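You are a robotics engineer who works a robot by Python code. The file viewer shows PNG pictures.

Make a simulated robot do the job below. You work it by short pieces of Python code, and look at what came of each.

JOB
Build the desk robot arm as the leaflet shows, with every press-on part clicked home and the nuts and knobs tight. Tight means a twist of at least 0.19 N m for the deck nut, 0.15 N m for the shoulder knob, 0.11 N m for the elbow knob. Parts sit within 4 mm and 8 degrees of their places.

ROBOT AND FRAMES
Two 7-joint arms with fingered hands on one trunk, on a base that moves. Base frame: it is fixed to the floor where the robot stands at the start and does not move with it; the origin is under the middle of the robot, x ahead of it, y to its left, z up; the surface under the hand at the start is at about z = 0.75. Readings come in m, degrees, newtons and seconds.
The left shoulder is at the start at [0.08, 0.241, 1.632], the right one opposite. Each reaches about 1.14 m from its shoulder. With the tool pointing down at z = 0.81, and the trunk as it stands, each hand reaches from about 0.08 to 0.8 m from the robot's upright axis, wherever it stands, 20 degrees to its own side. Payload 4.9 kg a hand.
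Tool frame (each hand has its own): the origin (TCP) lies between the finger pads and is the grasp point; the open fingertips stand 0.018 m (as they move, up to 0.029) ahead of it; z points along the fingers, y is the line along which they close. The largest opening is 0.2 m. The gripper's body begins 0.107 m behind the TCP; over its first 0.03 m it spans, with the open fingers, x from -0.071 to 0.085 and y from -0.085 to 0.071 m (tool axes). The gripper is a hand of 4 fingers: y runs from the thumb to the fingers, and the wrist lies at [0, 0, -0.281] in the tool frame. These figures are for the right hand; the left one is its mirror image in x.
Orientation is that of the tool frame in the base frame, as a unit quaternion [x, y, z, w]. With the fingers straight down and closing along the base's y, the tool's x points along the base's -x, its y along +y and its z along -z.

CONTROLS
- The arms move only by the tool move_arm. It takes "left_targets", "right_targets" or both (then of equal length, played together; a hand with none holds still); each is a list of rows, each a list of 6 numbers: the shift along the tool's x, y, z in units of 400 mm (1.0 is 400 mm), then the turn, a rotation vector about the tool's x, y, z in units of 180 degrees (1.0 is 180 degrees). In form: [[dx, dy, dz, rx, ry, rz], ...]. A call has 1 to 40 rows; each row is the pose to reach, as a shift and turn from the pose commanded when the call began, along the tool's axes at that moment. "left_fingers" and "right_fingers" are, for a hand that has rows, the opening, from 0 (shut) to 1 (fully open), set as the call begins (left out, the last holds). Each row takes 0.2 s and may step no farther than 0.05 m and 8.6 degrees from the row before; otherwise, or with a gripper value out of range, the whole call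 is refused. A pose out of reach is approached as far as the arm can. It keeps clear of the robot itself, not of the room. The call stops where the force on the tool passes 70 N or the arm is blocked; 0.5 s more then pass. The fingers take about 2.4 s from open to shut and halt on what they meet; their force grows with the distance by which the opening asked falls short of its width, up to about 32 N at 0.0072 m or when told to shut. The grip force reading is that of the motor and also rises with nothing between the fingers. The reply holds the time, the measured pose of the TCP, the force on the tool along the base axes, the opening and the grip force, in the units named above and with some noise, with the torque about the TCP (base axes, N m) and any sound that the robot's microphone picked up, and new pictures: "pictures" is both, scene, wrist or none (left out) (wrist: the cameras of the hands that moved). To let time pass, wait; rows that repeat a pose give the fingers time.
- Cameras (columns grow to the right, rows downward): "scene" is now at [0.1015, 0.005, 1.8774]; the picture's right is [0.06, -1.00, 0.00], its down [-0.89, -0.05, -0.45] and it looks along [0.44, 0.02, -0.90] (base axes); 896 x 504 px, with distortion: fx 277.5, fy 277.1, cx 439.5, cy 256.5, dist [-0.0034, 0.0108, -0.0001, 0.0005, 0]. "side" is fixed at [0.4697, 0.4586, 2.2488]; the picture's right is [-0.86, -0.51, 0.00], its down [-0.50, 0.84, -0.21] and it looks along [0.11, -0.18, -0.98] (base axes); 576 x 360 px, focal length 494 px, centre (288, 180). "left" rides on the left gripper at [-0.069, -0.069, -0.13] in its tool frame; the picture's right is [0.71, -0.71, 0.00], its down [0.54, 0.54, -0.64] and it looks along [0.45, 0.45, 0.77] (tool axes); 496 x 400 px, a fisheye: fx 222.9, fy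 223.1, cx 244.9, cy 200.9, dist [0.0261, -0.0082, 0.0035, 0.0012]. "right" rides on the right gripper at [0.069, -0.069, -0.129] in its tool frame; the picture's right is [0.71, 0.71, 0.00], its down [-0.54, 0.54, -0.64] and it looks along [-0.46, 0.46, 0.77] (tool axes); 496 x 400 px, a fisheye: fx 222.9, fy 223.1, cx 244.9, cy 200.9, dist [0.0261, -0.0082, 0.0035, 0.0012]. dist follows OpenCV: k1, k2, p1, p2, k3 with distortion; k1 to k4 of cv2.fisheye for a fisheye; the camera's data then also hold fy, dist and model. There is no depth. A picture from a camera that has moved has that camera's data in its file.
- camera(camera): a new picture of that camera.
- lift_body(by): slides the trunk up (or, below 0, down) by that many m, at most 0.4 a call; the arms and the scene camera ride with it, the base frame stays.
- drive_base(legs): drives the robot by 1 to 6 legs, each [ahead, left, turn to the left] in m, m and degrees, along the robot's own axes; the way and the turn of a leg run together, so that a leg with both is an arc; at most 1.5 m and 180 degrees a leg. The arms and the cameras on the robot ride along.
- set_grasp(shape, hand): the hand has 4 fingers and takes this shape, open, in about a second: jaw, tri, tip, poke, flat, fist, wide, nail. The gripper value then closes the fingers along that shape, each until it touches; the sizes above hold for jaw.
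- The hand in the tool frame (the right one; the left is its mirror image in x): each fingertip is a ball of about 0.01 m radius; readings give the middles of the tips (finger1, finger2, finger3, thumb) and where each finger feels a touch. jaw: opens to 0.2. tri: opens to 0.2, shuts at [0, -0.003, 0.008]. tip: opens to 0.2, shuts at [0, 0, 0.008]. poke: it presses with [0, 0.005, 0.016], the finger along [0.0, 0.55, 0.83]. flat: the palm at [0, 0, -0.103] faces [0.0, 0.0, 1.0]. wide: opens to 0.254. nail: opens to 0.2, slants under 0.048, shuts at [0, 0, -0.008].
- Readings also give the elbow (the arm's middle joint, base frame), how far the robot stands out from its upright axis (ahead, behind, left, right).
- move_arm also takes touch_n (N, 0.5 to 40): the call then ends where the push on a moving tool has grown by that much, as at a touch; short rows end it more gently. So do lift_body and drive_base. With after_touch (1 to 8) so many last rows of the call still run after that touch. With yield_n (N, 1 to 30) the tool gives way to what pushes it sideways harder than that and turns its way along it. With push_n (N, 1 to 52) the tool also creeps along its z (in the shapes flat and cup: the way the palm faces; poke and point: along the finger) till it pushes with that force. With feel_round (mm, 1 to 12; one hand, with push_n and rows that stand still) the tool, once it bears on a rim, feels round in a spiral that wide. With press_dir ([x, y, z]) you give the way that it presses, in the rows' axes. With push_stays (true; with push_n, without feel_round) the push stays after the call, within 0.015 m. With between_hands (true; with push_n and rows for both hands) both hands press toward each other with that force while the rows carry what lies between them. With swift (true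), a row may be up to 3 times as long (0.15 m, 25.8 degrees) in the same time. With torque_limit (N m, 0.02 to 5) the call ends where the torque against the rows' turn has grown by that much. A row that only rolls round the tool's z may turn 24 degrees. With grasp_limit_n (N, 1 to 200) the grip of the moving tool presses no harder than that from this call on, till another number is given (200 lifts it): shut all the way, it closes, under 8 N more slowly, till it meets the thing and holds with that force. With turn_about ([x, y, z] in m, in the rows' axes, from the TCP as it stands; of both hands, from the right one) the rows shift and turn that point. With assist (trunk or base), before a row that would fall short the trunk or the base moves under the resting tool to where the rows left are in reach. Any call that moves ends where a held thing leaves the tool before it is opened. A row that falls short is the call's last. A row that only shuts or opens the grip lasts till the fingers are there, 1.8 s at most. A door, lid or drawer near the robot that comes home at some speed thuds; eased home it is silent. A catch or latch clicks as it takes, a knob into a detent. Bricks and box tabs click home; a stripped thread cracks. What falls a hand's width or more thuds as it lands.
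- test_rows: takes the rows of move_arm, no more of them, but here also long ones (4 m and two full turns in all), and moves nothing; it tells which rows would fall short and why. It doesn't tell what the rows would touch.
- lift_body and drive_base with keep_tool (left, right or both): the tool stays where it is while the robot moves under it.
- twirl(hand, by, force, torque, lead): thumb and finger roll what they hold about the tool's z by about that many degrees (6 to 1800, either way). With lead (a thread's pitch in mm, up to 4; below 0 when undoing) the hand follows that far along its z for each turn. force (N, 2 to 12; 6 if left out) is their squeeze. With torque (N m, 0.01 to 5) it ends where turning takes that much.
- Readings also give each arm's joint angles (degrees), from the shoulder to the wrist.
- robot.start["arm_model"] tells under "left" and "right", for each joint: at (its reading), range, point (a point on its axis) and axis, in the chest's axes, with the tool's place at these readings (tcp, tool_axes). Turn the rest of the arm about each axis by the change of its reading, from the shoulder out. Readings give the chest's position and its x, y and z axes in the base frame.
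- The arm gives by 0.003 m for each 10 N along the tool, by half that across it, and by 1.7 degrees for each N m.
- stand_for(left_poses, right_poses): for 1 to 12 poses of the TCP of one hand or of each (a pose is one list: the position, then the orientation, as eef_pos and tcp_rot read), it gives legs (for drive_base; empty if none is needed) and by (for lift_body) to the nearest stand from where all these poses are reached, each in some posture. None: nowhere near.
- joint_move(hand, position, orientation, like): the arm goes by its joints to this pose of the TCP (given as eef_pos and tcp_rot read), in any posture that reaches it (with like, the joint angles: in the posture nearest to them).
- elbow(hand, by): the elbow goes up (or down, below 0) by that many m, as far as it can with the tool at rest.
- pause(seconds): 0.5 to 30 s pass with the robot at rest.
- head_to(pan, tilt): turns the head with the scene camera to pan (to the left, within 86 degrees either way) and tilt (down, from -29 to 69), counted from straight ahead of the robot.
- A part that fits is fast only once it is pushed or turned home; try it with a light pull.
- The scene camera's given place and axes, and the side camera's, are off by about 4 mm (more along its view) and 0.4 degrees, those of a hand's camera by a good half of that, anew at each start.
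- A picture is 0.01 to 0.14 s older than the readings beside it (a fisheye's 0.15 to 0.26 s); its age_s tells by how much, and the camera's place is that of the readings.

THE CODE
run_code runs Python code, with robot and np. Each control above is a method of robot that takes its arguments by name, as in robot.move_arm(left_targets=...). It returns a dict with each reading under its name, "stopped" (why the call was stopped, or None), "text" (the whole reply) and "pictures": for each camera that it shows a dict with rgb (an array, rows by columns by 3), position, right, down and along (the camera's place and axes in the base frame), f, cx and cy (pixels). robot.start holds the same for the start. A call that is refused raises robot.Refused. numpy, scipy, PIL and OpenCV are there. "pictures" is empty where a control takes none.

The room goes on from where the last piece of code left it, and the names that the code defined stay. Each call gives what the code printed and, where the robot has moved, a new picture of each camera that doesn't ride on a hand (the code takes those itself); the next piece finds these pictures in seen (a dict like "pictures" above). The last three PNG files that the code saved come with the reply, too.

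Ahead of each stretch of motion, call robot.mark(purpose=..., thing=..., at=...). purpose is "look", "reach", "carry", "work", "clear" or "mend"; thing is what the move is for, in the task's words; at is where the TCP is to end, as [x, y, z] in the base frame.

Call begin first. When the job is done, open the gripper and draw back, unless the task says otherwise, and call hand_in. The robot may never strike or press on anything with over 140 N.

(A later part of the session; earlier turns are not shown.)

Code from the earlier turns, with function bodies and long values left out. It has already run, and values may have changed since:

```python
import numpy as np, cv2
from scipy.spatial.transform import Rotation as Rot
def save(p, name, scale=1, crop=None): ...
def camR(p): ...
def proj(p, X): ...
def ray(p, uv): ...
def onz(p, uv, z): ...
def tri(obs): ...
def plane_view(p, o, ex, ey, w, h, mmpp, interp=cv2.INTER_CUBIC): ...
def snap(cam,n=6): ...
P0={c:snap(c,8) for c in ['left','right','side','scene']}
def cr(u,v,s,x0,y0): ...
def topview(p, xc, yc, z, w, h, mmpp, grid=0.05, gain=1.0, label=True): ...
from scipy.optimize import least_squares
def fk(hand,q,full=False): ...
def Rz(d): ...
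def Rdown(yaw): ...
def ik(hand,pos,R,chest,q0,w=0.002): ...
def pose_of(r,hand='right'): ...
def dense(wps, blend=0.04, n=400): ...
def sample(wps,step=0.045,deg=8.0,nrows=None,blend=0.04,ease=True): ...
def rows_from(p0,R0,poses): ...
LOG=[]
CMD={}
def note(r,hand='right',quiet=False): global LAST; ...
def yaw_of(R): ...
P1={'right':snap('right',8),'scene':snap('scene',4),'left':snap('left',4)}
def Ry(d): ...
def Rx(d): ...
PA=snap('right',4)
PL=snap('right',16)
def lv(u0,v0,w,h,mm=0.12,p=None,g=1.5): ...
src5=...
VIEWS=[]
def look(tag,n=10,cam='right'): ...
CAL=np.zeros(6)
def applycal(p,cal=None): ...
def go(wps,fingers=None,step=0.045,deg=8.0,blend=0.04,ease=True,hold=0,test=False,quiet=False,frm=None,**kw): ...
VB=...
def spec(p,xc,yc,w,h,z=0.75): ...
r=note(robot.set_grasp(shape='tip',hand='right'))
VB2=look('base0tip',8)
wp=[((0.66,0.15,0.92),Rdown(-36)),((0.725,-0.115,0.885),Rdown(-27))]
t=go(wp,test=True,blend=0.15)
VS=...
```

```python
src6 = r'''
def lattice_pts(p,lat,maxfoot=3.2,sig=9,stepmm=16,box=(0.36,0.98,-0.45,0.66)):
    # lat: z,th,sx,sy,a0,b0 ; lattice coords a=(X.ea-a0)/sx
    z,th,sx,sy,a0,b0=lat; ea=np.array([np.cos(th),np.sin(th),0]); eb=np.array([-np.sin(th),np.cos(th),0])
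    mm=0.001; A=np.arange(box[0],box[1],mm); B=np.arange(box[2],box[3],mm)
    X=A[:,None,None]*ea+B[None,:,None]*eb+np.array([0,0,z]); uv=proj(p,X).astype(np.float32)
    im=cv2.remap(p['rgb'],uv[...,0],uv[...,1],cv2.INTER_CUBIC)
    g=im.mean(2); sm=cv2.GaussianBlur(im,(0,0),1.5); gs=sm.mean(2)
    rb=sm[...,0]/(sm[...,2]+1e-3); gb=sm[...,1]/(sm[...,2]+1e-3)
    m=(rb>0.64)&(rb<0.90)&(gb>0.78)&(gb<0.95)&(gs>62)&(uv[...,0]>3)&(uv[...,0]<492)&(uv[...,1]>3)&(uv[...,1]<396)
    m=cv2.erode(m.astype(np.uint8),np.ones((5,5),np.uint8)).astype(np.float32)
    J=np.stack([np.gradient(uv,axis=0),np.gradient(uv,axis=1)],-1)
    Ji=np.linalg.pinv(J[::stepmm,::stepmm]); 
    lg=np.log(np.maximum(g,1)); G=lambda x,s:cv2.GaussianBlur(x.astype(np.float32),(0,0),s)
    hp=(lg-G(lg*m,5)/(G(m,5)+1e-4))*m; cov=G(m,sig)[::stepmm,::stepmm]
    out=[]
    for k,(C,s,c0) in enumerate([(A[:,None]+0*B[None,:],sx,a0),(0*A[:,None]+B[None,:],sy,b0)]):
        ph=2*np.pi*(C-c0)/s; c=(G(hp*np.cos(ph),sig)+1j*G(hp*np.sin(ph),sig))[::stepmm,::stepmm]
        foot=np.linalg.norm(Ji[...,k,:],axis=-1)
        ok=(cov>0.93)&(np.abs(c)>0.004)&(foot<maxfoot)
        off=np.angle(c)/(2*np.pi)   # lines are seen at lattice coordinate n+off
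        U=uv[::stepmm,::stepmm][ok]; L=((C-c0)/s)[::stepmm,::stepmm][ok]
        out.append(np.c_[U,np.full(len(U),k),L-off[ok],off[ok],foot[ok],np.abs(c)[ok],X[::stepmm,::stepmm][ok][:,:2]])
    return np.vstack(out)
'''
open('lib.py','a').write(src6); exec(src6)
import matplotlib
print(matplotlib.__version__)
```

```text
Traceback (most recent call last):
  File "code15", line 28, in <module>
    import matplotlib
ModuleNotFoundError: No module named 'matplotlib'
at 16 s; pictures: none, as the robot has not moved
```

```python
LAT=np.array([0.75,np.radians(-1.25),0.0099,0.0099,0.0,0.0])
def showoff(VV,lat,scale=1.0):
    ims=[]
    for p in VV:
        d=lattice_pts(p,lat); row=[]
        for k in (0,1):
            im=np.clip(p['rgb']*1.2,0,255).astype(np.uint8).copy()[:300]
            for q in d[d[:,2]==k]:
                c=cv2.cvtColor(np.uint8([[[int(((q[4]*scale)%1)*179),255,255]]]),cv2.COLOR_HSV2RGB)[0,0]
                cv2.circle(im,(int(q[0]),int(q[1])),3,tuple(int(v) for v in c),-1)
            row.append(im)
            e=d[d[:,2]==k]; print(p['tag'],k,len(e),np.round(np.percentile(e[:,4],[10,50,90]),2) if len(e) else '')
        ims.append(np.hstack(row))
    return np.vstack(ims)
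VV=[v for v in VIEWS if v['tag'] in('start','drive','leaf','base0tip','servo0','leafA')]
save(showoff(VV,LAT),'a.png')
```

```text
start 0 282 [-0.08 -0.03  0.02]
start 1 242 [-0.39 -0.33 -0.25]
drive 0 493 [0.01 0.09 0.3 ]
drive 1 422 [-0.05  0.02  0.05]
leafA 0 62 [-0.49  0.45  0.49]
leafA 1 53 [-0.06  0.03  0.11]
leaf 0 98 [0.36 0.4  0.45]
leaf 1 71 [0.16 0.24 0.31]
base0tip 0 166 [-0.09 -0.    0.06]
base0tip 1 201 [0.23 0.41 0.47]
servo0 0 189 [-0.05  0.09  0.21]
servo0 1 132 [-0.23 -0.13 -0.06]
at 16 s; pictures: a.png
```

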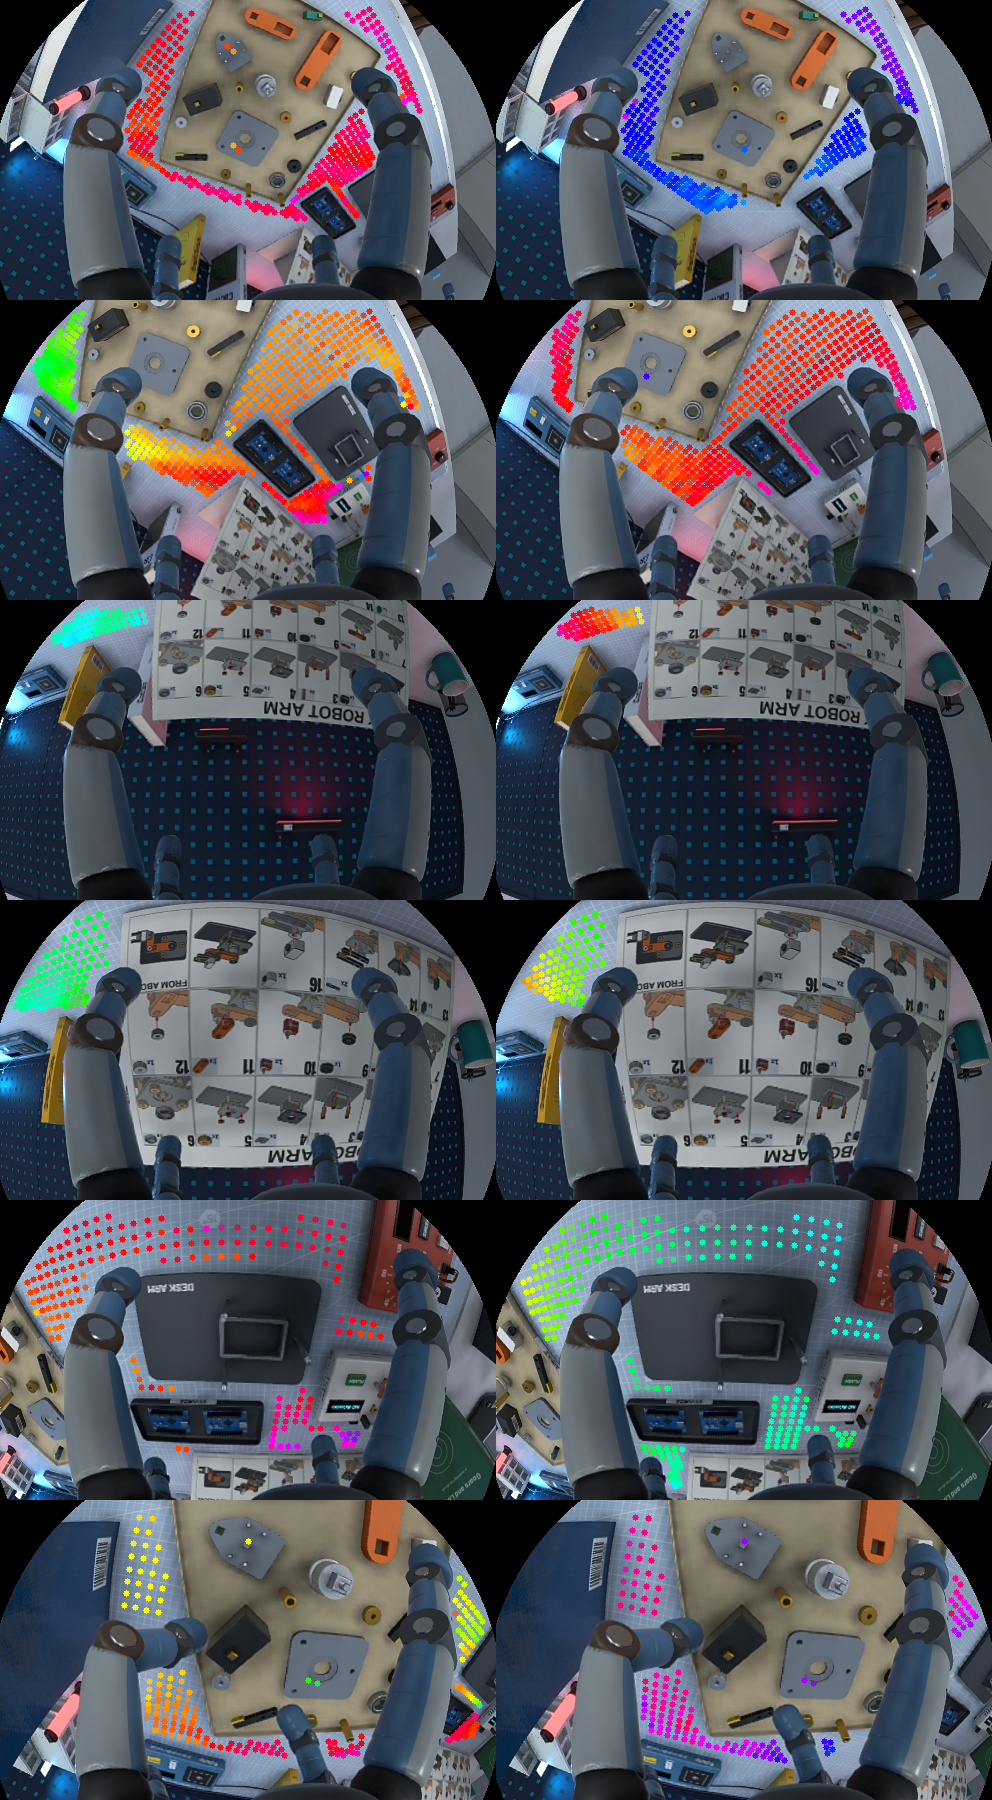

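```python
src7 = r'''
def lat_res(p,d,cal,lat,extra=None):
    q=dict(p); applycal(q,cal)
    if extra is not None:
        R=camR(q)@Rot.from_rotvec(extra[3:]).as_matrix(); q['position']=q['position']+extra[:3]; q['right'],q['down'],q['along']=R.T
    z,th,sx,sy,a0,b0=lat; X=onz(q,d[:,:2],z)
    a=(X[:,0]*np.cos(th)+X[:,1]*np.sin(th)-a0)/sx; b=(-X[:,0]*np.sin(th)+X[:,1]*np.cos(th)-b0)/sy
    return (np.where(d[:,2]==0,a,b)-d[:,3])*9.9   # mm
def calibrate(VV,iters=2,verbose=True):
    global CAL,LAT
    for it in range(iters):
        D=[lattice_pts(applycal(p),LAT) for p in VV]
        def f(x):
            cal=x[:6]*1e-3; lat=LAT+x[6:]*[1e-3,1e-3,1e-5,1e-5,1e-3,1e-3]
            return np.concatenate([lat_res(p,d,cal,lat)/(0.08+0.08*d[:,5]) for p,d in zip(VV,D)]+[x[:3]/2,x[3:6]/4])
        s=least_squares(f,np.r_[CAL*1e3,np.zeros(6)],loss='cauchy',f_scale=3 if it==0 else 1.0)
        CAL=s.x[:6]*1e-3; LAT=LAT+s.x[6:]*[1e-3,1e-3,1e-5,1e-5,1e-3,1e-3]
        sd=np.sqrt(np.diag(np.linalg.inv(s.jac.T@s.jac)))
        if verbose: print('cal mm',s.x[:3],'deg',np.degrees(CAL[3:]),'lat',LAT*[1,180/np.pi,1e3,1e3,1e3,1e3],'sd',sd)
    for p,d in zip(VV,D):
        r=lat_res(p,d,CAL,LAT)
        if verbose and len(d)>10: print(p['tag'],len(d),[ (round(float(np.median(r[d[:,2]==k])),2), round(float(np.median(np.abs(r[d[:,2]==k]))),2)) for k in (0,1) if (d[:,2]==k).any()])
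    for p in VIEWS: applycal(p)
'''
open('lib.py','a').write(src7); exec(src7)
LAT=np.array([0.75,np.radians(-1.25),0.0099,0.00991,0.0005,-0.001]); CAL=np.zeros(6)
calibrate(VV,3)
```

```text
cal mm [-2.4626 -0.019  -2.9321] deg [-0.2395  0.1682  0.191 ] lat [ 0.7496 -1.2683  9.9948  9.9915 -5.075  -1.3767] sd [0.0902 0.0808 0.0482 0.1364 0.1205 0.0552 0.0918 0.0624 0.1369 0.0706 0.1137 0.0893]
cal mm [-2.6437 -0.4544 -2.7991] deg [-0.3447  0.1971  0.1931] lat [ 0.7499 -1.2568  9.9944  9.997  -4.8867 -1.2358] sd [0.1435 0.1245 0.0698 0.2244 0.1844 0.091  0.1221 0.0911 0.1851 0.1107 0.16   0.1391]
cal mm [-2.7159 -0.496  -2.8485] deg [-0.3429  0.2041  0.1943] lat [ 0.7499 -1.2545  9.9951  9.9969 -4.9713 -1.3181] sd [0.1431 0.1251 0.0706 0.2252 0.1851 0.0912 0.1236 0.0913 0.189  0.1098 0.163  0.1384]
start 505 [(-0.62, 0.65), (-0.49, 0.54)]
drive 897 [(0.33, 0.55), (0.15, 0.29)]
leafA 112 [(1.49, 1.49), (-0.44, 0.44)]
leaf 169 [(-0.04, 0.16), (0.14, 0.15)]
base0tip 371 [(-0.05, 0.23), (-0.05, 0.31)]
servo0 295 [(0.2, 0.22), (0.23, 0.5)]
at 16 s; pictures: none, as the robot has not moved
```

```python
LAT[2:4]=0.01
calibrate(VV,1,False); print(LAT)
for p in VV+[VB]:
    d=lattice_pts(p,LAT)
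    f=lambda x: np.r_[lat_res(p,d,CAL,LAT,x*1e-3)/(0.08+0.08*d[:,5]),x[:3]/3,x[3:]/6]
    s=least_squares(f,np.zeros(6),loss='cauchy'); r=lat_res(p,d,CAL,LAT,s.x*1e-3)
    print(p['tag'],len(d),s.x[:3],np.degrees(s.x[3:]*1e-3),'mad',np.median(np.abs(r)),np.sqrt(np.diag(np.linalg.inv(s.jac.T@s.jac))))
for p in VIEWS:
    pp,RR=pose_of(p['read']); print(p['tag'],RR.T@(p['position0']-pp), (RR.T@p['R0']).T.ravel())
save(showoff(VV,LAT,3),'a.png')
```

```text
[ 0.7505 -0.0223  0.01    0.01   -0.0039 -0.0008]
start 505 [-0.9671  0.1299  0.3856] [-0.1744 -0.0632 -0.1138] mad 0.22062468472008875 [0.1761 0.2348 0.1007 0.4284 0.331  0.2003]
drive 897 [-1.5017 -0.8387  0.9851] [-0.1215 -0.0584  0.0172] mad 0.1589060411367271 [0.1563 0.1405 0.057  0.3053 0.2597 0.1288]
leafA 114 [-1.0229  0.1345  1.5143] [ 0.0163 -0.0314  0.1378] mad 0.16219904891980086 [1.6322 0.9922 1.4587 2.7117 1.872  2.2229]
leaf 169 [-0.5636  0.3675  0.9306] [-0.1319 -0.0401  0.1484] mad 0.08861402953610735 [0.3477 0.2457 0.5813 1.0909 0.6786 0.9217]
base0tip 370 [ 0.6586  0.1544 -0.7359] [ 0.0584 -0.0608 -0.0292] mad 0.12557730751467347 [0.1166 0.0907 0.0733 0.3932 0.2372 0.231 ]
servo0 299 [-1.0747 -0.1277 -0.3736] [-0.0978 -0.0416 -0.0771] mad 0.1648525046104183 [0.084  0.1488 0.1085 0.3783 0.3081 0.1531]
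base0 334 [ 1.181   0.3696 -0.4937] [-0.0114 -0.0794 -0.0211] mad 0.11097217209035755 [0.1216 0.1018 0.0779 0.4265 0.2762 0.2389]
start [ 0.0699 -0.0704 -0.1279] [ 0.706   0.7082 -0.0013 -0.5421  0.5393 -0.6445 -0.4557  0.4557  0.7646]
drive [ 0.0693 -0.0697 -0.1275] [ 0.7066  0.7076 -0.001  -0.5417  0.54   -0.6442 -0.4553  0.4557  0.7649]
leafA [ 0.0689 -0.0698 -0.1302] [ 0.7079  0.7063 -0.0011 -0.5414  0.5416 -0.6431 -0.4537  0.4558  0.7658]
leaf [ 0.0701 -0.0709 -0.1289] [ 0.7086  0.7056  0.0023 -0.5388  0.5432 -0.6439 -0.4556  0.455   0.7651]
base0 [ 0.0708 -0.0697 -0.1295] [ 0.7077  0.7066 -0.0007 -0.5405  0.5406 -0.6447 -0.4551  0.4566  0.7645]
base0tip [ 0.0707 -0.0697 -0.1295] [ 0.7077  0.7066 -0.0007 -0.5405  0.5406 -0.6447 -0.4551  0.4566  0.7645]
servo0 [ 0.069  -0.0691 -0.1294] [ 0.7053  0.7089 -0.0015 -0.5435  0.5394 -0.6431 -0.4551  0.4544  0.7658]
start 0 271 [-0.15 -0.09 -0.03]
start 1 234 [-0.17 -0.06  0.02]
drive 0 483 [-0.05  0.02  0.08]
drive 1 414 [-0.04  0.02  0.25]
leafA 0 61 [0.06 0.11 0.14]
leafA 1 53 [-0.05 -0.04 -0.02]
leaf 0 97 [-0.07 -0.02  0.01]
leaf 1 72 [-0.01  0.01  0.04]
base0tip 0 168 [-0.06 -0.02  0.05]
base0tip 1 202 [-0.05 -0.02  0.07]
servo0 0 174 [0.02 0.04 0.1 ]
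servo0 1 125 [-0.05  0.03  0.15]
at 16 s; pictures: a.png
```

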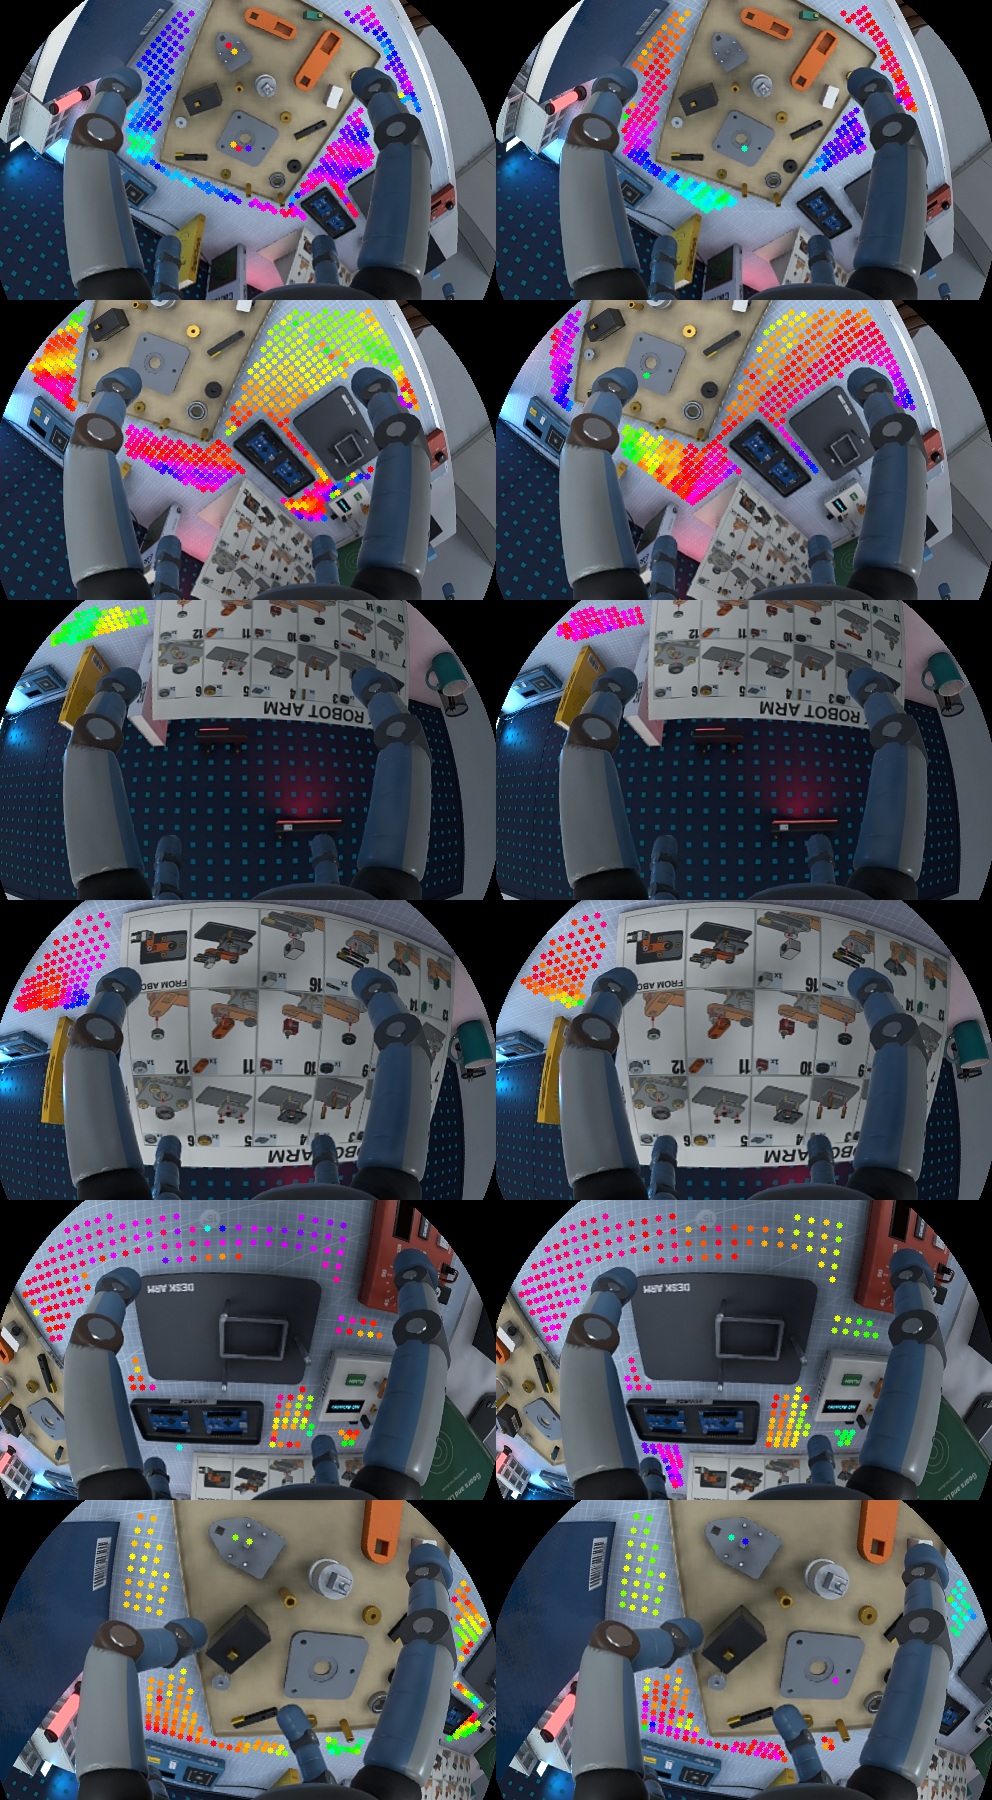

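```python
def with_intr(p,k):
    q=dict(p); q['f']=222.9*(1+k[0]*1e-3); q['fy']=223.1*(1+k[1]*1e-3); q['cx']=244.9+k[2]; q['cy']=200.9+k[3]
    q['dist']=np.array([0.0261,-0.0082,0.0035,0.0012])+np.array([k[4],k[5],0,0])*1e-3; return q
VV=[v for v in VIEWS]
D=[lattice_pts(p,LAT) for p in VV]
D=[d[np.abs(d[:,4])<0.33] for d in D]
def fit(use_intr,use_extra,sp=1.0,sr=2.0):
    n=len(VV)
    def f(x):
        cal=x[:6]*1e-3; lat=LAT+x[6:12]*[1e-3,1e-3,1e-5,1e-5,1e-3,1e-3]; k=x[12:18]*use_intr; E=x[18:].reshape(n,6)*use_extra
        return np.concatenate([lat_res(with_intr(p,k),d,cal,lat,e*1e-3)/(0.08+0.08*d[:,5]) for p,d,e in zip(VV,D,E)]+[x[:3]/2,x[3:6]/4,x[12:18]/10,(x[18:].reshape(n,6)/np.r_[[sp]*3,[sr]*3]).ravel()])
    s=least_squares(f,np.r_[CAL*1e3,np.zeros(12+6*n)],loss='cauchy')
    print('intr',use_intr,'extra',use_extra,'cost',round(s.cost,1),'cal',s.x[:3],np.degrees(s.x[3:6]*1e-3),'lat',LAT*[1e3,180/np.pi,1e3,1e3,1e3,1e3]+s.x[6:12]*[1,0.0573,0.01,0.01,1,1],'k',s.x[12:18])
    if use_extra: print(s.x[18:].reshape(n,6))
    return s
s00=fit(0,0); s10=fit(1,0); s01=fit(0,1); s11=fit(1,1)
```

```text
intr 0 extra 0 cost 1908.1 cal [-1.9596  1.1838 -3.501 ] [-0.2567  0.2265  0.1876] lat [751.3969  -1.2187   9.9699  10.0001  -3.2122  -0.9766] k [0. 0. 0. 0. 0. 0.]
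intr 1 extra 0 cost 1614.7 cal [-3.1045 -1.1184 -0.5576] [-0.0077 -0.248   0.1382] lat [749.8567  -1.2318   9.9929   9.9989  -5.0253  -1.2996] k [-2.5333 -4.6305 -2.1753 -1.593  -5.2958  2.4195]
intr 0 extra 1 cost 643.2 cal [ 0.1857  1.8227 -1.7336] [-0.3543  0.0259  0.302 ] lat [750.6143  -1.4216   9.9983   9.9833  -4.4398   3.7081] k [-0.  0.  0.  0.  0.  0.]
[[ 0.149   0.7004  1.0979 -0.1114 -0.473  -2.5296]
 [ 0.0081 -1.0625  1.8333 -0.1191 -0.182   0.1834]
 [-0.3593 -0.2348 -0.1007  0.7296 -0.1939  1.1379]
 [-0.2248 -0.1552  0.1093 -1.48    0.8738  2.0863]
 [ 0.5882  0.4599 -0.5211 -0.217  -0.2788  0.2452]
 [ 0.4396  0.2199 -0.6761  2.5243  0.3124  0.168 ]
 [-1.7825 -0.1937 -0.0528 -0.7725  0.1618 -1.7549]]
intr 1 extra 1 cost 545.2 cal [ 0.911  -1.9195 -5.2098] [-0.6028  0.1375  0.1201] lat [749.7207  -1.2282   9.9978   9.9814  -4.996    2.1481] k [11.2424 14.4158  0.0371  0.1459 -5.26   -0.476 ]
[[ 0.258   0.5479  3.0314  0.2275 -0.2028 -1.9877]
 [-0.5748 -1.3467  3.5911  0.1253  0.2836  0.9477]
 [-0.2965  0.6193 -0.1208  7.9313 -0.2646  0.181 ]
 [ 1.3434  0.1842 -0.3618  3.4834 -2.6302  0.1349]
 [ 0.3301 -0.2698 -0.1018 -1.3011  0.3525  0.6424]
 [-0.1967 -0.4809 -0.3542 -0.1054  0.6299  0.5184]
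 [-0.1268  0.0738  0.3321 -2.1246  0.7699 -0.8868]]
at 16 s; pictures: none, as the robot has not moved
```

```python
def shift(a,b,box):
    x0,y0,x1,y1=box; A=a[y0:y1,x0:x1].mean(2).astype(np.float32); B=b[y0:y1,x0:x1].mean(2).astype(np.float32)
    W=np.eye(2,3,dtype=np.float32); cc,W=cv2.findTransformECC(A,B,W,cv2.MOTION_TRANSLATION,(3,100,1e-6),None,1); return np.round(W[:,2],3),round(cc,4)
for box in [(145,70,200,100),(210,105,295,165),(195,195,265,235),(190,5,240,35),(330,160,360,210)]:
    print(shift(VB['rgb'],VB2['rgb'],box))
print(VB['position0'],VB2['position0'],np.degrees(Rot.from_matrix(VB['R0'].T@VB2['R0']).as_rotvec()))
fr=[robot.camera(camera='right')['pictures']['right'] for _ in range(5)]
for f_ in fr: print([shift(VS['rgb'],f_['rgb'].astype(np.float32),b) for b in [(205,10,290,85),(280,125,370,200)]],f_['position'],f_['age_s'],f_['rgb'].mean())
```

```text
(array([0.17 , 0.625], dtype=float32), 0.9791)
(array([0.204, 0.797], dtype=float32), 0.966)
(array([0.089, 0.478], dtype=float32), 0.9684)
(array([0.077, 0.344], dtype=float32), 0.8971)
(array([0.151, 0.451], dtype=float32), 0.9613)
[0.4822 0.429  1.0025] [0.4823 0.429  1.0025] [0. 0. 0.]
[(array([ 0.001, -0.008], dtype=float32), 0.9989), (array([-0.004, -0.   ], dtype=float32), 0.9987)] [ 0.6313 -0.1463  1.0134] 0.228 68.02856014784946
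[(array([-0.007,  0.007], dtype=float32), 0.999), (array([-0.007, -0.002], dtype=float32), 0.9987)] [ 0.6313 -0.1463  1.0134] 0.228 71.30353326612904
[(array([ 0.001, -0.006], dtype=float32), 0.9988), (array([-0.001, -0.005], dtype=float32), 0.9985)] [ 0.6313 -0.1463  1.0134] 0.228 63.664212029569896
[(array([-0.001, -0.002], dtype=float32), 0.999), (array([ 0.006, -0.002], dtype=float32), 0.9987)] [ 0.6313 -0.1463  1.0134] 0.228 71.84464045698925
[(array([ 0.002, -0.001], dtype=float32), 0.9989), (array([-0.003,  0.005], dtype=float32), 0.9985)] [ 0.6313 -0.1463  1.0134] 0.228 63.30983534946237
at 16 s; pictures: none, as the robot has not moved
```

```python
src8 = r'''
from scipy.ndimage import map_coordinates
def box(cx,cy,l,w,z0,z1,neg=False,e='tbv',ang=0):
    P=np.array([[1,1],[-1,1],[-1,-1],[1,-1]])*[l/2,w/2]; P=P@Rz(ang)[:2,:2].T+[cx,cy]
    return dict(t='poly',P=P,z=(z0,z1),neg=neg,e=e)
def poly(P,z0,z1,neg=False,e='tb'): return dict(t='poly',P=np.array(P,float),z=(z0,z1),neg=neg,e=e)
def rbox(cx,cy,l,w,r,z0,z1,neg=False,e='tb',n=5):
    P=[]
    for k,(sx,sy) in enumerate([(1,1),(-1,1),(-1,-1),(1,-1)]):
        for a in np.radians(90*k+np.linspace(0,90,n+1)): P.append([cx+sx*(l/2-r)+r*np.cos(a),cy+sy*(w/2-r)+r*np.sin(a)])
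    return poly(P,z0,z1,neg,e)
def cyl(cx,cy,d,z0,z1,neg=False,e='tbv'): return dict(t='cyl',c=np.array([cx,cy]),r=d/2,z=(z0,z1),neg=neg,e=e)
def inside(S,X,eps=0.15):
    ins=np.zeros(X.shape[:-1],bool)
    for s in S:
        m=-eps if s['neg'] else eps
        k=(X[...,2]>s['z'][0]+m)&(X[...,2]<s['z'][1]-m)
        if s['t']=='cyl': k&=np.hypot(X[...,0]-s['c'][0],X[...,1]-s['c'][1])<s['r']-m
        else:
            P=s['P']; Q=np.roll(P,-1,0); Y=X[k]; kk=np.ones(len(Y),bool)
            for a,b in zip(P,Q):
                d=b-a; L=np.hypot(*d)
                if L>1e-6: kk&=(d[0]*(Y[:,1]-a[1])-d[1]*(Y[:,0]-a[0]))/L>m
            k[k]=kk
        ins=(ins&~k) if s['neg'] else (ins|k)
    return ins
def edges(S,cam,counts=None,sp=1.0):
    # sample points (part frame, mm), tangents, ids
    Ps=[];Ts=[];ids=[];cn=[]; ci=iter(counts) if counts is not None else None
    def cnt(L):
        n=next(ci) if ci is not None else int(round(L/sp)); cn.append(n); return n
    def line(a,b,id_,trim=0.0):
        a=np.array(a,float);b=np.array(b,float); L=np.linalg.norm(b-a); n=cnt(max(L-2*trim,0))
        if n<1: return
        t=(trim+(np.arange(n)+.5)/n*(L-2*trim))/max(L,1e-9); Ps.append(a+t[:,None]*(b-a)); Ts.append(np.tile((b-a)/max(L,1e-9),(n,1))); ids.extend([id_]*n)
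    for si,s in enumerate(S):
        for ch,z in (('b',s['z'][0]),('t',s['z'][1])):
            if ch not in s['e']: continue
            if s['t']=='cyl':
                n=cnt(max(2*np.pi*s['r'],16*sp)); a=(np.arange(n)+.5)/n*2*np.pi
                Ps.append(np.c_[s['c'][0]+s['r']*np.cos(a),s['c'][1]+s['r']*np.sin(a),np.full(n,z)]); Ts.append(np.c_[-np.sin(a),np.cos(a),0*a]); ids.extend([(si,ch,0)]*n)
            else:
                P=s['P']
                for k in range(len(P)): line([*P[k],z],[*P[(k+1)%len(P)],z],(si,ch,k),0.8 if len(P)<=6 else 0)
        if 'v' in s['e']:
            if s['t']=='cyl':
                if s['neg']: continue
                d=cam[:2]-s['c']; D=np.linalg.norm(d); a0=np.arctan2(d[1],d[0]); da=np.arccos(min(1,s['r']/max(D,1e-6)))
                for k,a in enumerate((a0+da,a0-da)):
                    q=s['c']+s['r']*np.array([np.cos(a),np.sin(a)]); line([*q,s['z'][0]],[*q,s['z'][1]],(si,'v',k),0.8)
            else:
                for k,q in enumerate(s['P']): line([*q,s['z'][0]],[*q,s['z'][1]],(si,'v',k),0.8)
    return np.vstack(Ps),np.vstack(Ts),ids,cn
def poseRt(q): return Rot.from_euler('xy',[q.get('rx',0),q.get('ry',0)],degrees=True).as_matrix()@Rz(q['yaw']), np.array([q['x'],q['y'],q['z']])
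def visible(S,P,cam):
    d=cam-P; d/=np.linalg.norm(d,axis=1,keepdims=True); t=np.r_[0.0,np.arange(0.4,12,0.4),np.arange(12,110,1.0)]
    return ~inside(S,P[:,None,:]+t[None,:,None]*d[:,None,:]).any(1)
def fingermask(p):
    if 'fm' not in p:
        s=cv2.GaussianBlur(p['rgb'],(0,0),0.8); m=(s[...,0]<0.63*s[...,2])&(s[...,1]<0.84*s[...,2])&(s[...,2]>25)
        m=cv2.morphologyEx(m.astype(np.uint8),cv2.MORPH_OPEN,np.ones((4,4),np.uint8))
        p['fm']=cv2.dilate(m,np.ones((7,7),np.uint8))>0
    return p['fm']
def measure(p,uv,nrm,rng,thr):
    s=np.arange(-rng-1,rng+1.01,0.25); tg=np.c_[-nrm[:,1],nrm[:,0]]
    if 'lg' not in p: p['lg']=np.sqrt(np.maximum(p['rgb'],0)+4)*16
    prof=0
    for o in (-0.6,0,0.6):
        U=uv[:,None,:]+s[None,:,None]*nrm[:,None,:]+o*tg[:,None,:]
        prof=prof+cv2.remap(p['lg'].astype(np.float32),U[...,0].astype(np.float32),U[...,1].astype(np.float32),cv2.INTER_CUBIC)/3
    g=np.linalg.norm(prof[:,4:]-prof[:,:-4],axis=-1)/np.sqrt(3); sg=s[2:-2]
    pk=(g[:,1:-1]>=g[:,:-2])&(g[:,1:-1]>g[:,2:])&(g[:,1:-1]>thr)
    sc=np.where(pk,np.sqrt(g[:,1:-1])*np.exp(-0.5*(sg[1:-1]/(rng*0.75))**2),0); j=sc.argmax(1)+1; i=np.arange(len(uv))
    a,b,c=g[i,j-1],g[i,j],g[i,j+1]; off=sg[j]+0.25*0.5*(a-c)/np.minimum(a-2*b+c,-1e-6)
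    return off,np.where(sc.max(1)>0,b,0)
def fitpart(model,q,free,views,rngs=(4,2.5,1.5,1.2),thr=4,prior=None,skip=None,occ=None,quiet=False,sp=1.0):
    q=dict(q); prior=prior or {}; q0=dict(q); out=None
    for rng in rngs:
        R,t=poseRt(q); S=model(q); ob=[]
        for vi,p in enumerate(views):
            cam=R.T@(p['position']*1e3-t); P,T,ids,cn=edges(S,cam,sp=sp); ok=visible(S,P,cam)
            W=(P@R.T+t)/1e3; uv=proj(p,W); tg=proj(p,W+T@R.T*1e-4)-uv; ln=np.linalg.norm(tg,axis=1); tg/=ln[:,None]+1e-12; nr=np.c_[tg[:,1],-tg[:,0]]
            H,Wd=p['rgb'].shape[:2]; ok&=(uv[:,0]>3)&(uv[:,0]<Wd-4)&(uv[:,1]>3)&(uv[:,1]<H-4)
            if p.get('model')=='fisheye':
                ok&=np.hypot(uv[:,0]-p['cx'],uv[:,1]-p['cy'])<252
                iu=np.clip(np.round(uv).astype(int),0,[Wd-1,H-1]); ok&=~fingermask(p)[iu[:,1],iu[:,0]]
                if 'xm' in p: ok&=~p['xm'][iu[:,1],iu[:,0]]
            if skip: ok&=np.array([not skip(vi,i_) for i_ in ids])
            if occ:
                for om,oq in occ:
                    Ro,to=poseRt(oq); ok&=visible(om(oq),(W*1e3-to)@Ro,Ro.T@(p['position']*1e3-to))
            if ok.sum()==0: continue
            off,g=measure(p,uv[ok],nr[ok],rng,thr); k=np.where(ok)[0][g>0]
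            w=np.minimum(g[g>0]/14,1)*np.sqrt(np.minimum(ln[k]*10*sp,1))
            ob.append((p,cn,k,uv[k]+off[g>0,None]*nr[k],nr[k],w))
        def f(x):
            qq=dict(q); qq.update(zip(free,x)); R,t=poseRt(qq); S=model(qq); r=[]
            for p,cn,k,u,nr,w in ob:
                P=edges(S,R.T@(p['position']*1e3-t),cn,sp)[0][k]
                r.append(((proj(p,(P@R.T+t)/1e3)-u)*nr).sum(1)*w/0.3)
            r.append(np.array([(qq[n]-q0[n])/(prior.get(n,5.0)) for n in free for _ in range(3)]))
            return np.concatenate(r)
        if not free: break
        s=least_squares(f,np.array([q[n] for n in free],float),loss='soft_l1' if rng>2 else 'cauchy',f_scale=1.3,diff_step=None,x_scale=1.0,max_nfev=25)
        q.update({n:float(v) for n,v in zip(free,s.x)}); out=s
    if not quiet and out is not None:
        sd=np.sqrt(np.diag(np.linalg.pinv(out.jac.T@out.jac)))
        print(' '.join('%s=%.2f(%.2f)'%(n,q[n],e) for n,e in zip(free,sd)),'| n',[len(o[2]) for o in ob],'mad px %.2f'%(np.median(np.abs(out.fun))*0.3))
    return q
def overlay(parts,p,size=700,margin=12,gain=1.5,center=None,half=None,draw=True,gamma=0.8):
    pts=[]
    for model,q in parts:
        R,t=poseRt(q); S=model(q); cam=R.T@(p['position']*1e3-t); P,T,ids,cn=edges(S,cam,sp=1.0); ok=visible(S,P,cam)
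        pts.append(proj(p,(P[ok]@R.T+t)/1e3))
    A=np.vstack(pts); c=(A.min(0)+A.max(0))/2 if center is None else np.array(center); h=(A.max(0)-A.min(0)).max()/2+margin if half is None else half
    s=size/(2*h); M=np.array([[s,0,size/2-s*c[0]],[0,s,size/2-s*c[1]]])
    im=cv2.warpAffine(p['rgb'].astype(np.float32),M,(size,size),flags=cv2.INTER_CUBIC); im=(np.clip(im*gain/255,0,1)**gamma*255).astype(np.uint8).copy()
    if draw:
        for k,U in enumerate(pts):
            for u in U@M[:,:2].T+M[:,2]: cv2.circle(im,(int(u[0]*8),int(u[1]*8)),9,[(255,0,60),(0,255,0),(0,255,255),(255,0,255)][k%4],-1,cv2.LINE_AA,3)
    return im
def show(parts,views,name='o.png',size=600,raw=False,**kw):
    ims=[overlay(parts,p,size,**kw) for p in views]
    if raw: ims+= [overlay(parts,p,size,draw=False,**kw) for p in views]
    nc=len(views) if raw and len(views)>1 else (2 if len(ims)in(2,4) else min(len(ims),3))
    while len(ims)%nc: ims.append(ims[0]*0)
    save(np.vstack([np.hstack(ims[i:i+nc]) for i in range(0,len(ims),nc)]),name)
'''
open('lib.py','a').write(src8); exec(src8)
note(robot.pause(seconds=0.5))
VS2=look('servo0s',12)
print([shift(VS['rgb'],VS2['rgb'],b) for b in [(205,10,290,85),(280,125,370,200)]],VS['position0'],VS2['position0'])
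STATIC=['start','base0tip','servo0s']
VV=[v for v in VIEWS if v['tag'] in STATIC]
LAT=np.array([0.75,np.radians(-1.25),0.01,0.01,-0.005,-0.0013])
calibrate(VV,2)
```

```text
t 17.0 stop: None pos [ 0.7246 -0.1165  0.8841] yaw -26.93 tilt 0.32 F [-1.0, -0.3, -0.2] M [0.0, -0.01, 0.01] open 0.0845 grip 0.0
    left_mean force : [-0.02, -0.05, -0.52]
    right_mean force : [-0.01, 0.09, 0.02]
[(array([-1.082, -0.295], dtype=float32), 0.9419), (array([-0.539, -0.049], dtype=float32), 0.9708)] [ 0.6313 -0.1463  1.0134] [ 0.6313 -0.1462  1.0134]
cal mm [-5.2252 -0.1393 -1.9967] deg [-0.2739  0.2521 -0.0164] lat [ 0.7498 -1.0912  9.9794 10.0089 -2.4899 -6.0482] sd [0.1062 1.4244 1.6593 0.1626 0.1127 0.1057 2.1855 0.1108 0.1537 0.0888 0.1745 0.1499]
cal mm [-6.4522  0.2525 -0.1144] deg [-0.2323  0.2767 -0.0643] lat [ 0.7488 -1.0337  9.9689 10.0052 -0.2336 -7.5861] sd [0.149  1.3259 1.5412 0.2107 0.153  0.1487 2.0277 0.1622 0.2233 0.1281 0.2623 0.2096]
start 500 [(-0.03, 0.22), (0.85, 0.85)]
base0tip 376 [(0.0, 0.25), (0.0, 0.08)]
servo0s 294 [(0.04, 0.2), (-0.2, 0.29)]
at 17 s; pictures: scene, side
```

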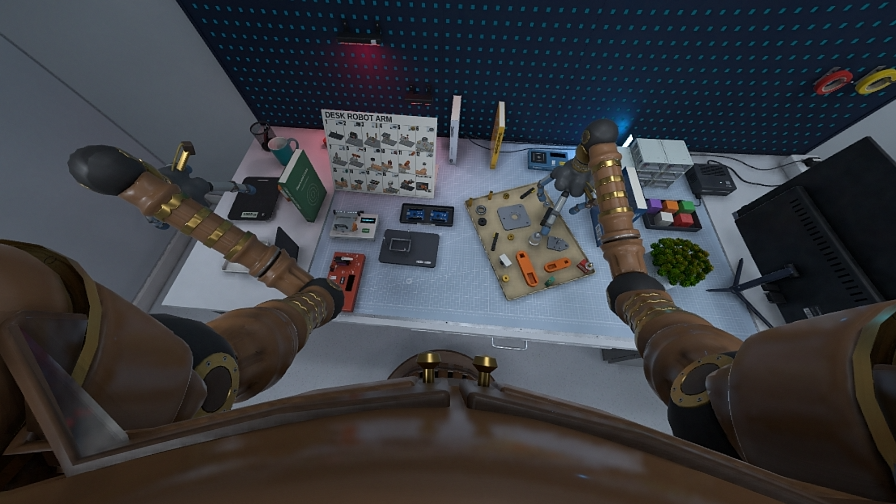

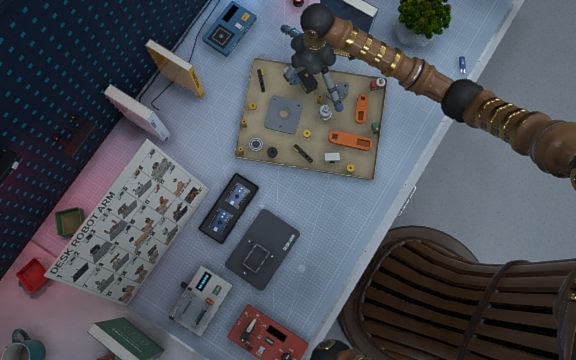

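```python
src9 = r'''
def setpose(p):
    applycal(p); e=p.get('extra')
    if e is not None:
        R=camR(p)@Rot.from_rotvec(e[3:]).as_matrix(); p['position']=p['position']+e[:3]; p['right'],p['down'],p['along']=R.T
    return p
def latdata(p):
    d=lattice_pts(p,LAT); d=d[np.abs(d[:,4])<0.35]
    x,y=d[:,7],d[:,8]; c,s=np.cos(np.radians(21)),np.sin(np.radians(21))
    a=(x-0.405)*c+(y-0.045)*s; b=-(x-0.405)*s+(y-0.045)*c
    d=d[~((a>0)&(a<0.44)&(b<0)&(b>-0.33))]
    iu=np.round(d[:,:2]).astype(int); return d[~fingermask(p)[iu[:,1],iu[:,0]]]
def joint(VV,sp=0.5,sr=1.0,pp=False,freelat=True,verbose=True):
    global CAL,LAT
    for p in VV:
        if 'ld' not in p: p['ld']=latdata(setpose(p))
    VV=[p for p in VV if len(p['ld'])>20]; n=len(VV)
    SG=np.array([np.r_[[sp]*3,[sr]*3]*(1 if p.get('static',True) else 4) for p in VV])
    def one(p,x,e):
        q=dict(p); q['cx']=p['cx']+x[10]*pp; q['cy']=p['cy']+x[11]*pp
        lat=LAT+np.r_[x[6],x[7],0,0,x[8],x[9]]*1e-3*freelat
        r=lat_res(q,p['ld'],x[:6]*1e-3,lat,e*1e-3)/(0.08+0.08*p['ld'][:,5])
        return np.sign(r)*np.sqrt(np.log1p(r*r))*0.45
    def f(x):
        E=x[12:].reshape(n,6)
        return np.concatenate([one(p,x,e) for p,e in zip(VV,E)]+[x[:3]/2,x[3:6]/4,x[6:10]/10,x[10:12]/0.5,(E/SG).ravel()])
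    from scipy.sparse import lil_matrix
    m=sum(len(p['ld']) for p in VV); Sp=lil_matrix((m+12+6*n,12+6*n)); i=0
    for k,p in enumerate(VV): L=len(p['ld']); Sp[i:i+L,:12]=1; Sp[i:i+L,12+6*k:18+6*k]=1; i+=L
    for k in range(12+6*n): Sp[m+k,k]=1
    from scipy.optimize._numdiff import approx_derivative, group_columns
    gr=group_columns(Sp); jac=lambda x: approx_derivative(f,x,method='2-point',abs_step=1e-4,sparsity=(Sp,gr)).toarray()
    x0=np.r_[CAL*1e3,np.zeros(6),np.concatenate([p.get('extra',np.zeros(6))*1e3 for p in VV])]
    s=least_squares(f,x0,jac=jac,max_nfev=30); x=s.x; sd=np.sqrt(np.diag(np.linalg.inv(s.jac.T@s.jac)))
    if verbose:
        print('cost',round(s.cost,1),'cal mm',x[:3],'deg',np.degrees(x[3:6]*1e-3),'dlat',x[6:10],'pp',x[10:12],'\n sd',sd[:12])
        for p,e in zip(VV,x[12:].reshape(n,6)): print('  %-10s'%p['tag'],len(p['ld']),np.round(e,2))
    if not pp:
        CAL=x[:6]*1e-3; LAT=LAT+np.r_[x[6],x[7],0,0,x[8],x[9]]*1e-3*freelat
        for p,e in zip(VV,x[12:].reshape(n,6)): p['extra']=e*1e-3
        for p in VIEWS: setpose(p)
'''
open('lib.py','a').write(src9); exec(src9)
LAT=np.array([0.75,np.radians(-1.2545),0.01,0.01,-0.0052,-0.0013]); CAL=np.r_[-2.7e-3,-0.5e-3,-2.8e-3,np.radians([-0.34,0.2,0.19])]
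for p in VIEWS: p['static']=p['tag'] in STATIC; p.pop('extra',None); p.pop('ld',None)
joint(VIEWS); joint(VIEWS,pp=True); print(LAT)
```

```text
cost 167.0 cal mm [-0.934  -0.0542 -1.5945] deg [-0.3333  0.1063  0.1246] dlat [-0.8626 -0.5166  0.5412  1.5129] pp [ 0. -0.] 
 sd [1.1083 1.1986 1.2707 0.651  1.027  1.0957 1.5439 1.2825 0.8821 1.636  0.5    0.5   ]
  start      501 [ 0.39 -0.05  1.12 -1.05 -0.07 -0.81]
  drive      893 [-0.35 -1.08  1.84 -0.67 -0.1   1.6 ]
  leafA      112 [-0.68  0.49 -0.11  1.47 -0.51  1.9 ]
  leaf       169 [-0.79  0.07  0.17 -0.92  0.45  3.21]
  base0      328 [ 0.89  0.04 -0.3   0.25 -0.18  1.33]
  base0tip   371 [ 0.15 -0.09 -0.64  0.74 -0.05  0.9 ]
  servo0     291 [-0.54 -0.88  0.08 -0.52  0.44 -0.18]
  servo0s    284 [-0.42  0.25 -0.57 -0.03  0.24 -0.44]
cost 166.4 cal mm [-0.8819  0.1291 -1.4737] deg [-0.3661  0.1529  0.1321] dlat [-0.0955 -0.0892  0.1247 -0.0202] pp [0.2684 0.212 ] 
 sd [1.1149 1.2062 1.2727 0.8339 1.3279 1.101  1.5448 1.2847 0.8881 1.6404 0.2606 0.1844]
  start      501 [ 0.38 -0.02  1.17 -0.99 -0.09 -0.79]
  drive      893 [-0.3  -1.05  1.9  -0.52 -0.13  1.61]
  leafA      112 [-0.67  0.54 -0.15  1.38 -0.34  1.83]
  leaf       169 [-0.83  0.09  0.01 -1.1   0.63  2.95]
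  base0      328 [ 0.88  0.03 -0.37  0.03 -0.1   1.22]
  base0tip   371 [ 0.17 -0.11 -0.7   0.62  0.03  0.84]
  servo0     291 [-0.55 -0.89  0.1  -0.47  0.4  -0.1 ]
  servo0s    284 [-0.43  0.24 -0.55  0.02  0.2  -0.37]
[ 0.7491 -0.0224  0.01    0.01   -0.0047  0.0002]
at 17 s; pictures: none, as the robot has not moved
```

```python
V={v['tag']:v for v in VIEWS}
def m_servo(q): return [box(0,0,q['L'],q['W'],0,q['H']), box(q['so'],0,q['sw'],q['sw'],q['H'],q['H']+q['sh'],e='tv')]
top=[onz(VS2,cr(u,v,2.5,0,0),0.79) for u,v in [(614,278),(678,346),(574,434),(514,381)]]; print(np.array(top)); c=np.mean(top,0)*1e3
qs=dict(x=c[0],y=c[1],z=752,yaw=-27,L=62,W=38,H=38,so=15,sw=8,sh=10)
vs=[V['start'],V['drive'],VS2]
qs=fitpart(m_servo,qs,['x','y','z','yaw','L','W','H','so'],vs,thr=2.5,rngs=(5,3,2,1.5))
qs=fitpart(m_servo,qs,['x','y','z','yaw','L','W','H','so','sw','sh'],vs,thr=2.5,rngs=(2,1.5,1.2))
show([(m_servo,qs)],vs,'a.png',500,raw=True,gain=2.0)
def m_base(q):
    return [rbox(q['bx'],0,q['L'],q['W'],q['r'],-q['T'],0,e='t'), box(q['px'],0,q['pl']+2*q['pt'],q['pw']+2*q['pt'],0,q['ph'],e='t'), box(q['px'],0,q['pl'],q['pw'],0,q['ph'],neg=True,e='t'),
            cyl(q['s1'],0,q['sd'],0,q['sh'],e='tv'),cyl(q['s2'],q['s3'],q['sd'],0,q['sh'],e='tv'),cyl(q['s2'],-q['s3'],q['sd'],0,q['sh'],e='tv')]
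qb=dict(x=586,y=446,z=756,yaw=88,bx=-42,L=212,W=140,r=10,T=6,px=-12,pl=66,pw=42,pt=4,ph=14,s1=42,s2=-40,s3=41,sd=5,sh=58)
vb=[V['base0tip'],V['drive']]
show([(m_base,qb)],vb,'b.png',750,gain=2.0)
```

```text
[[ 0.697  -0.1254  0.79  ]
 [ 0.7176 -0.0894  0.79  ]
 [ 0.7763 -0.1199  0.79  ]
 [ 0.7565 -0.1539  0.79  ]]
x=736.80(0.06) y=-123.39(0.03) z=752.91(0.25) yaw=-27.37(0.08) L=63.69(0.10) W=39.88(0.07) H=41.89(0.26) so=7.52(0.15) | n [463, 466, 430] mad px 0.11
x=736.83(0.06) y=-123.40(0.03) z=752.91(0.25) yaw=-27.37(0.08) L=63.75(0.10) W=39.89(0.07) H=41.75(0.26) so=6.63(0.14) sw=8.26(0.12) sh=12.94(0.28) | n [473, 474, 439] mad px 0.10
at 17 s; pictures: a.png, b.png
```

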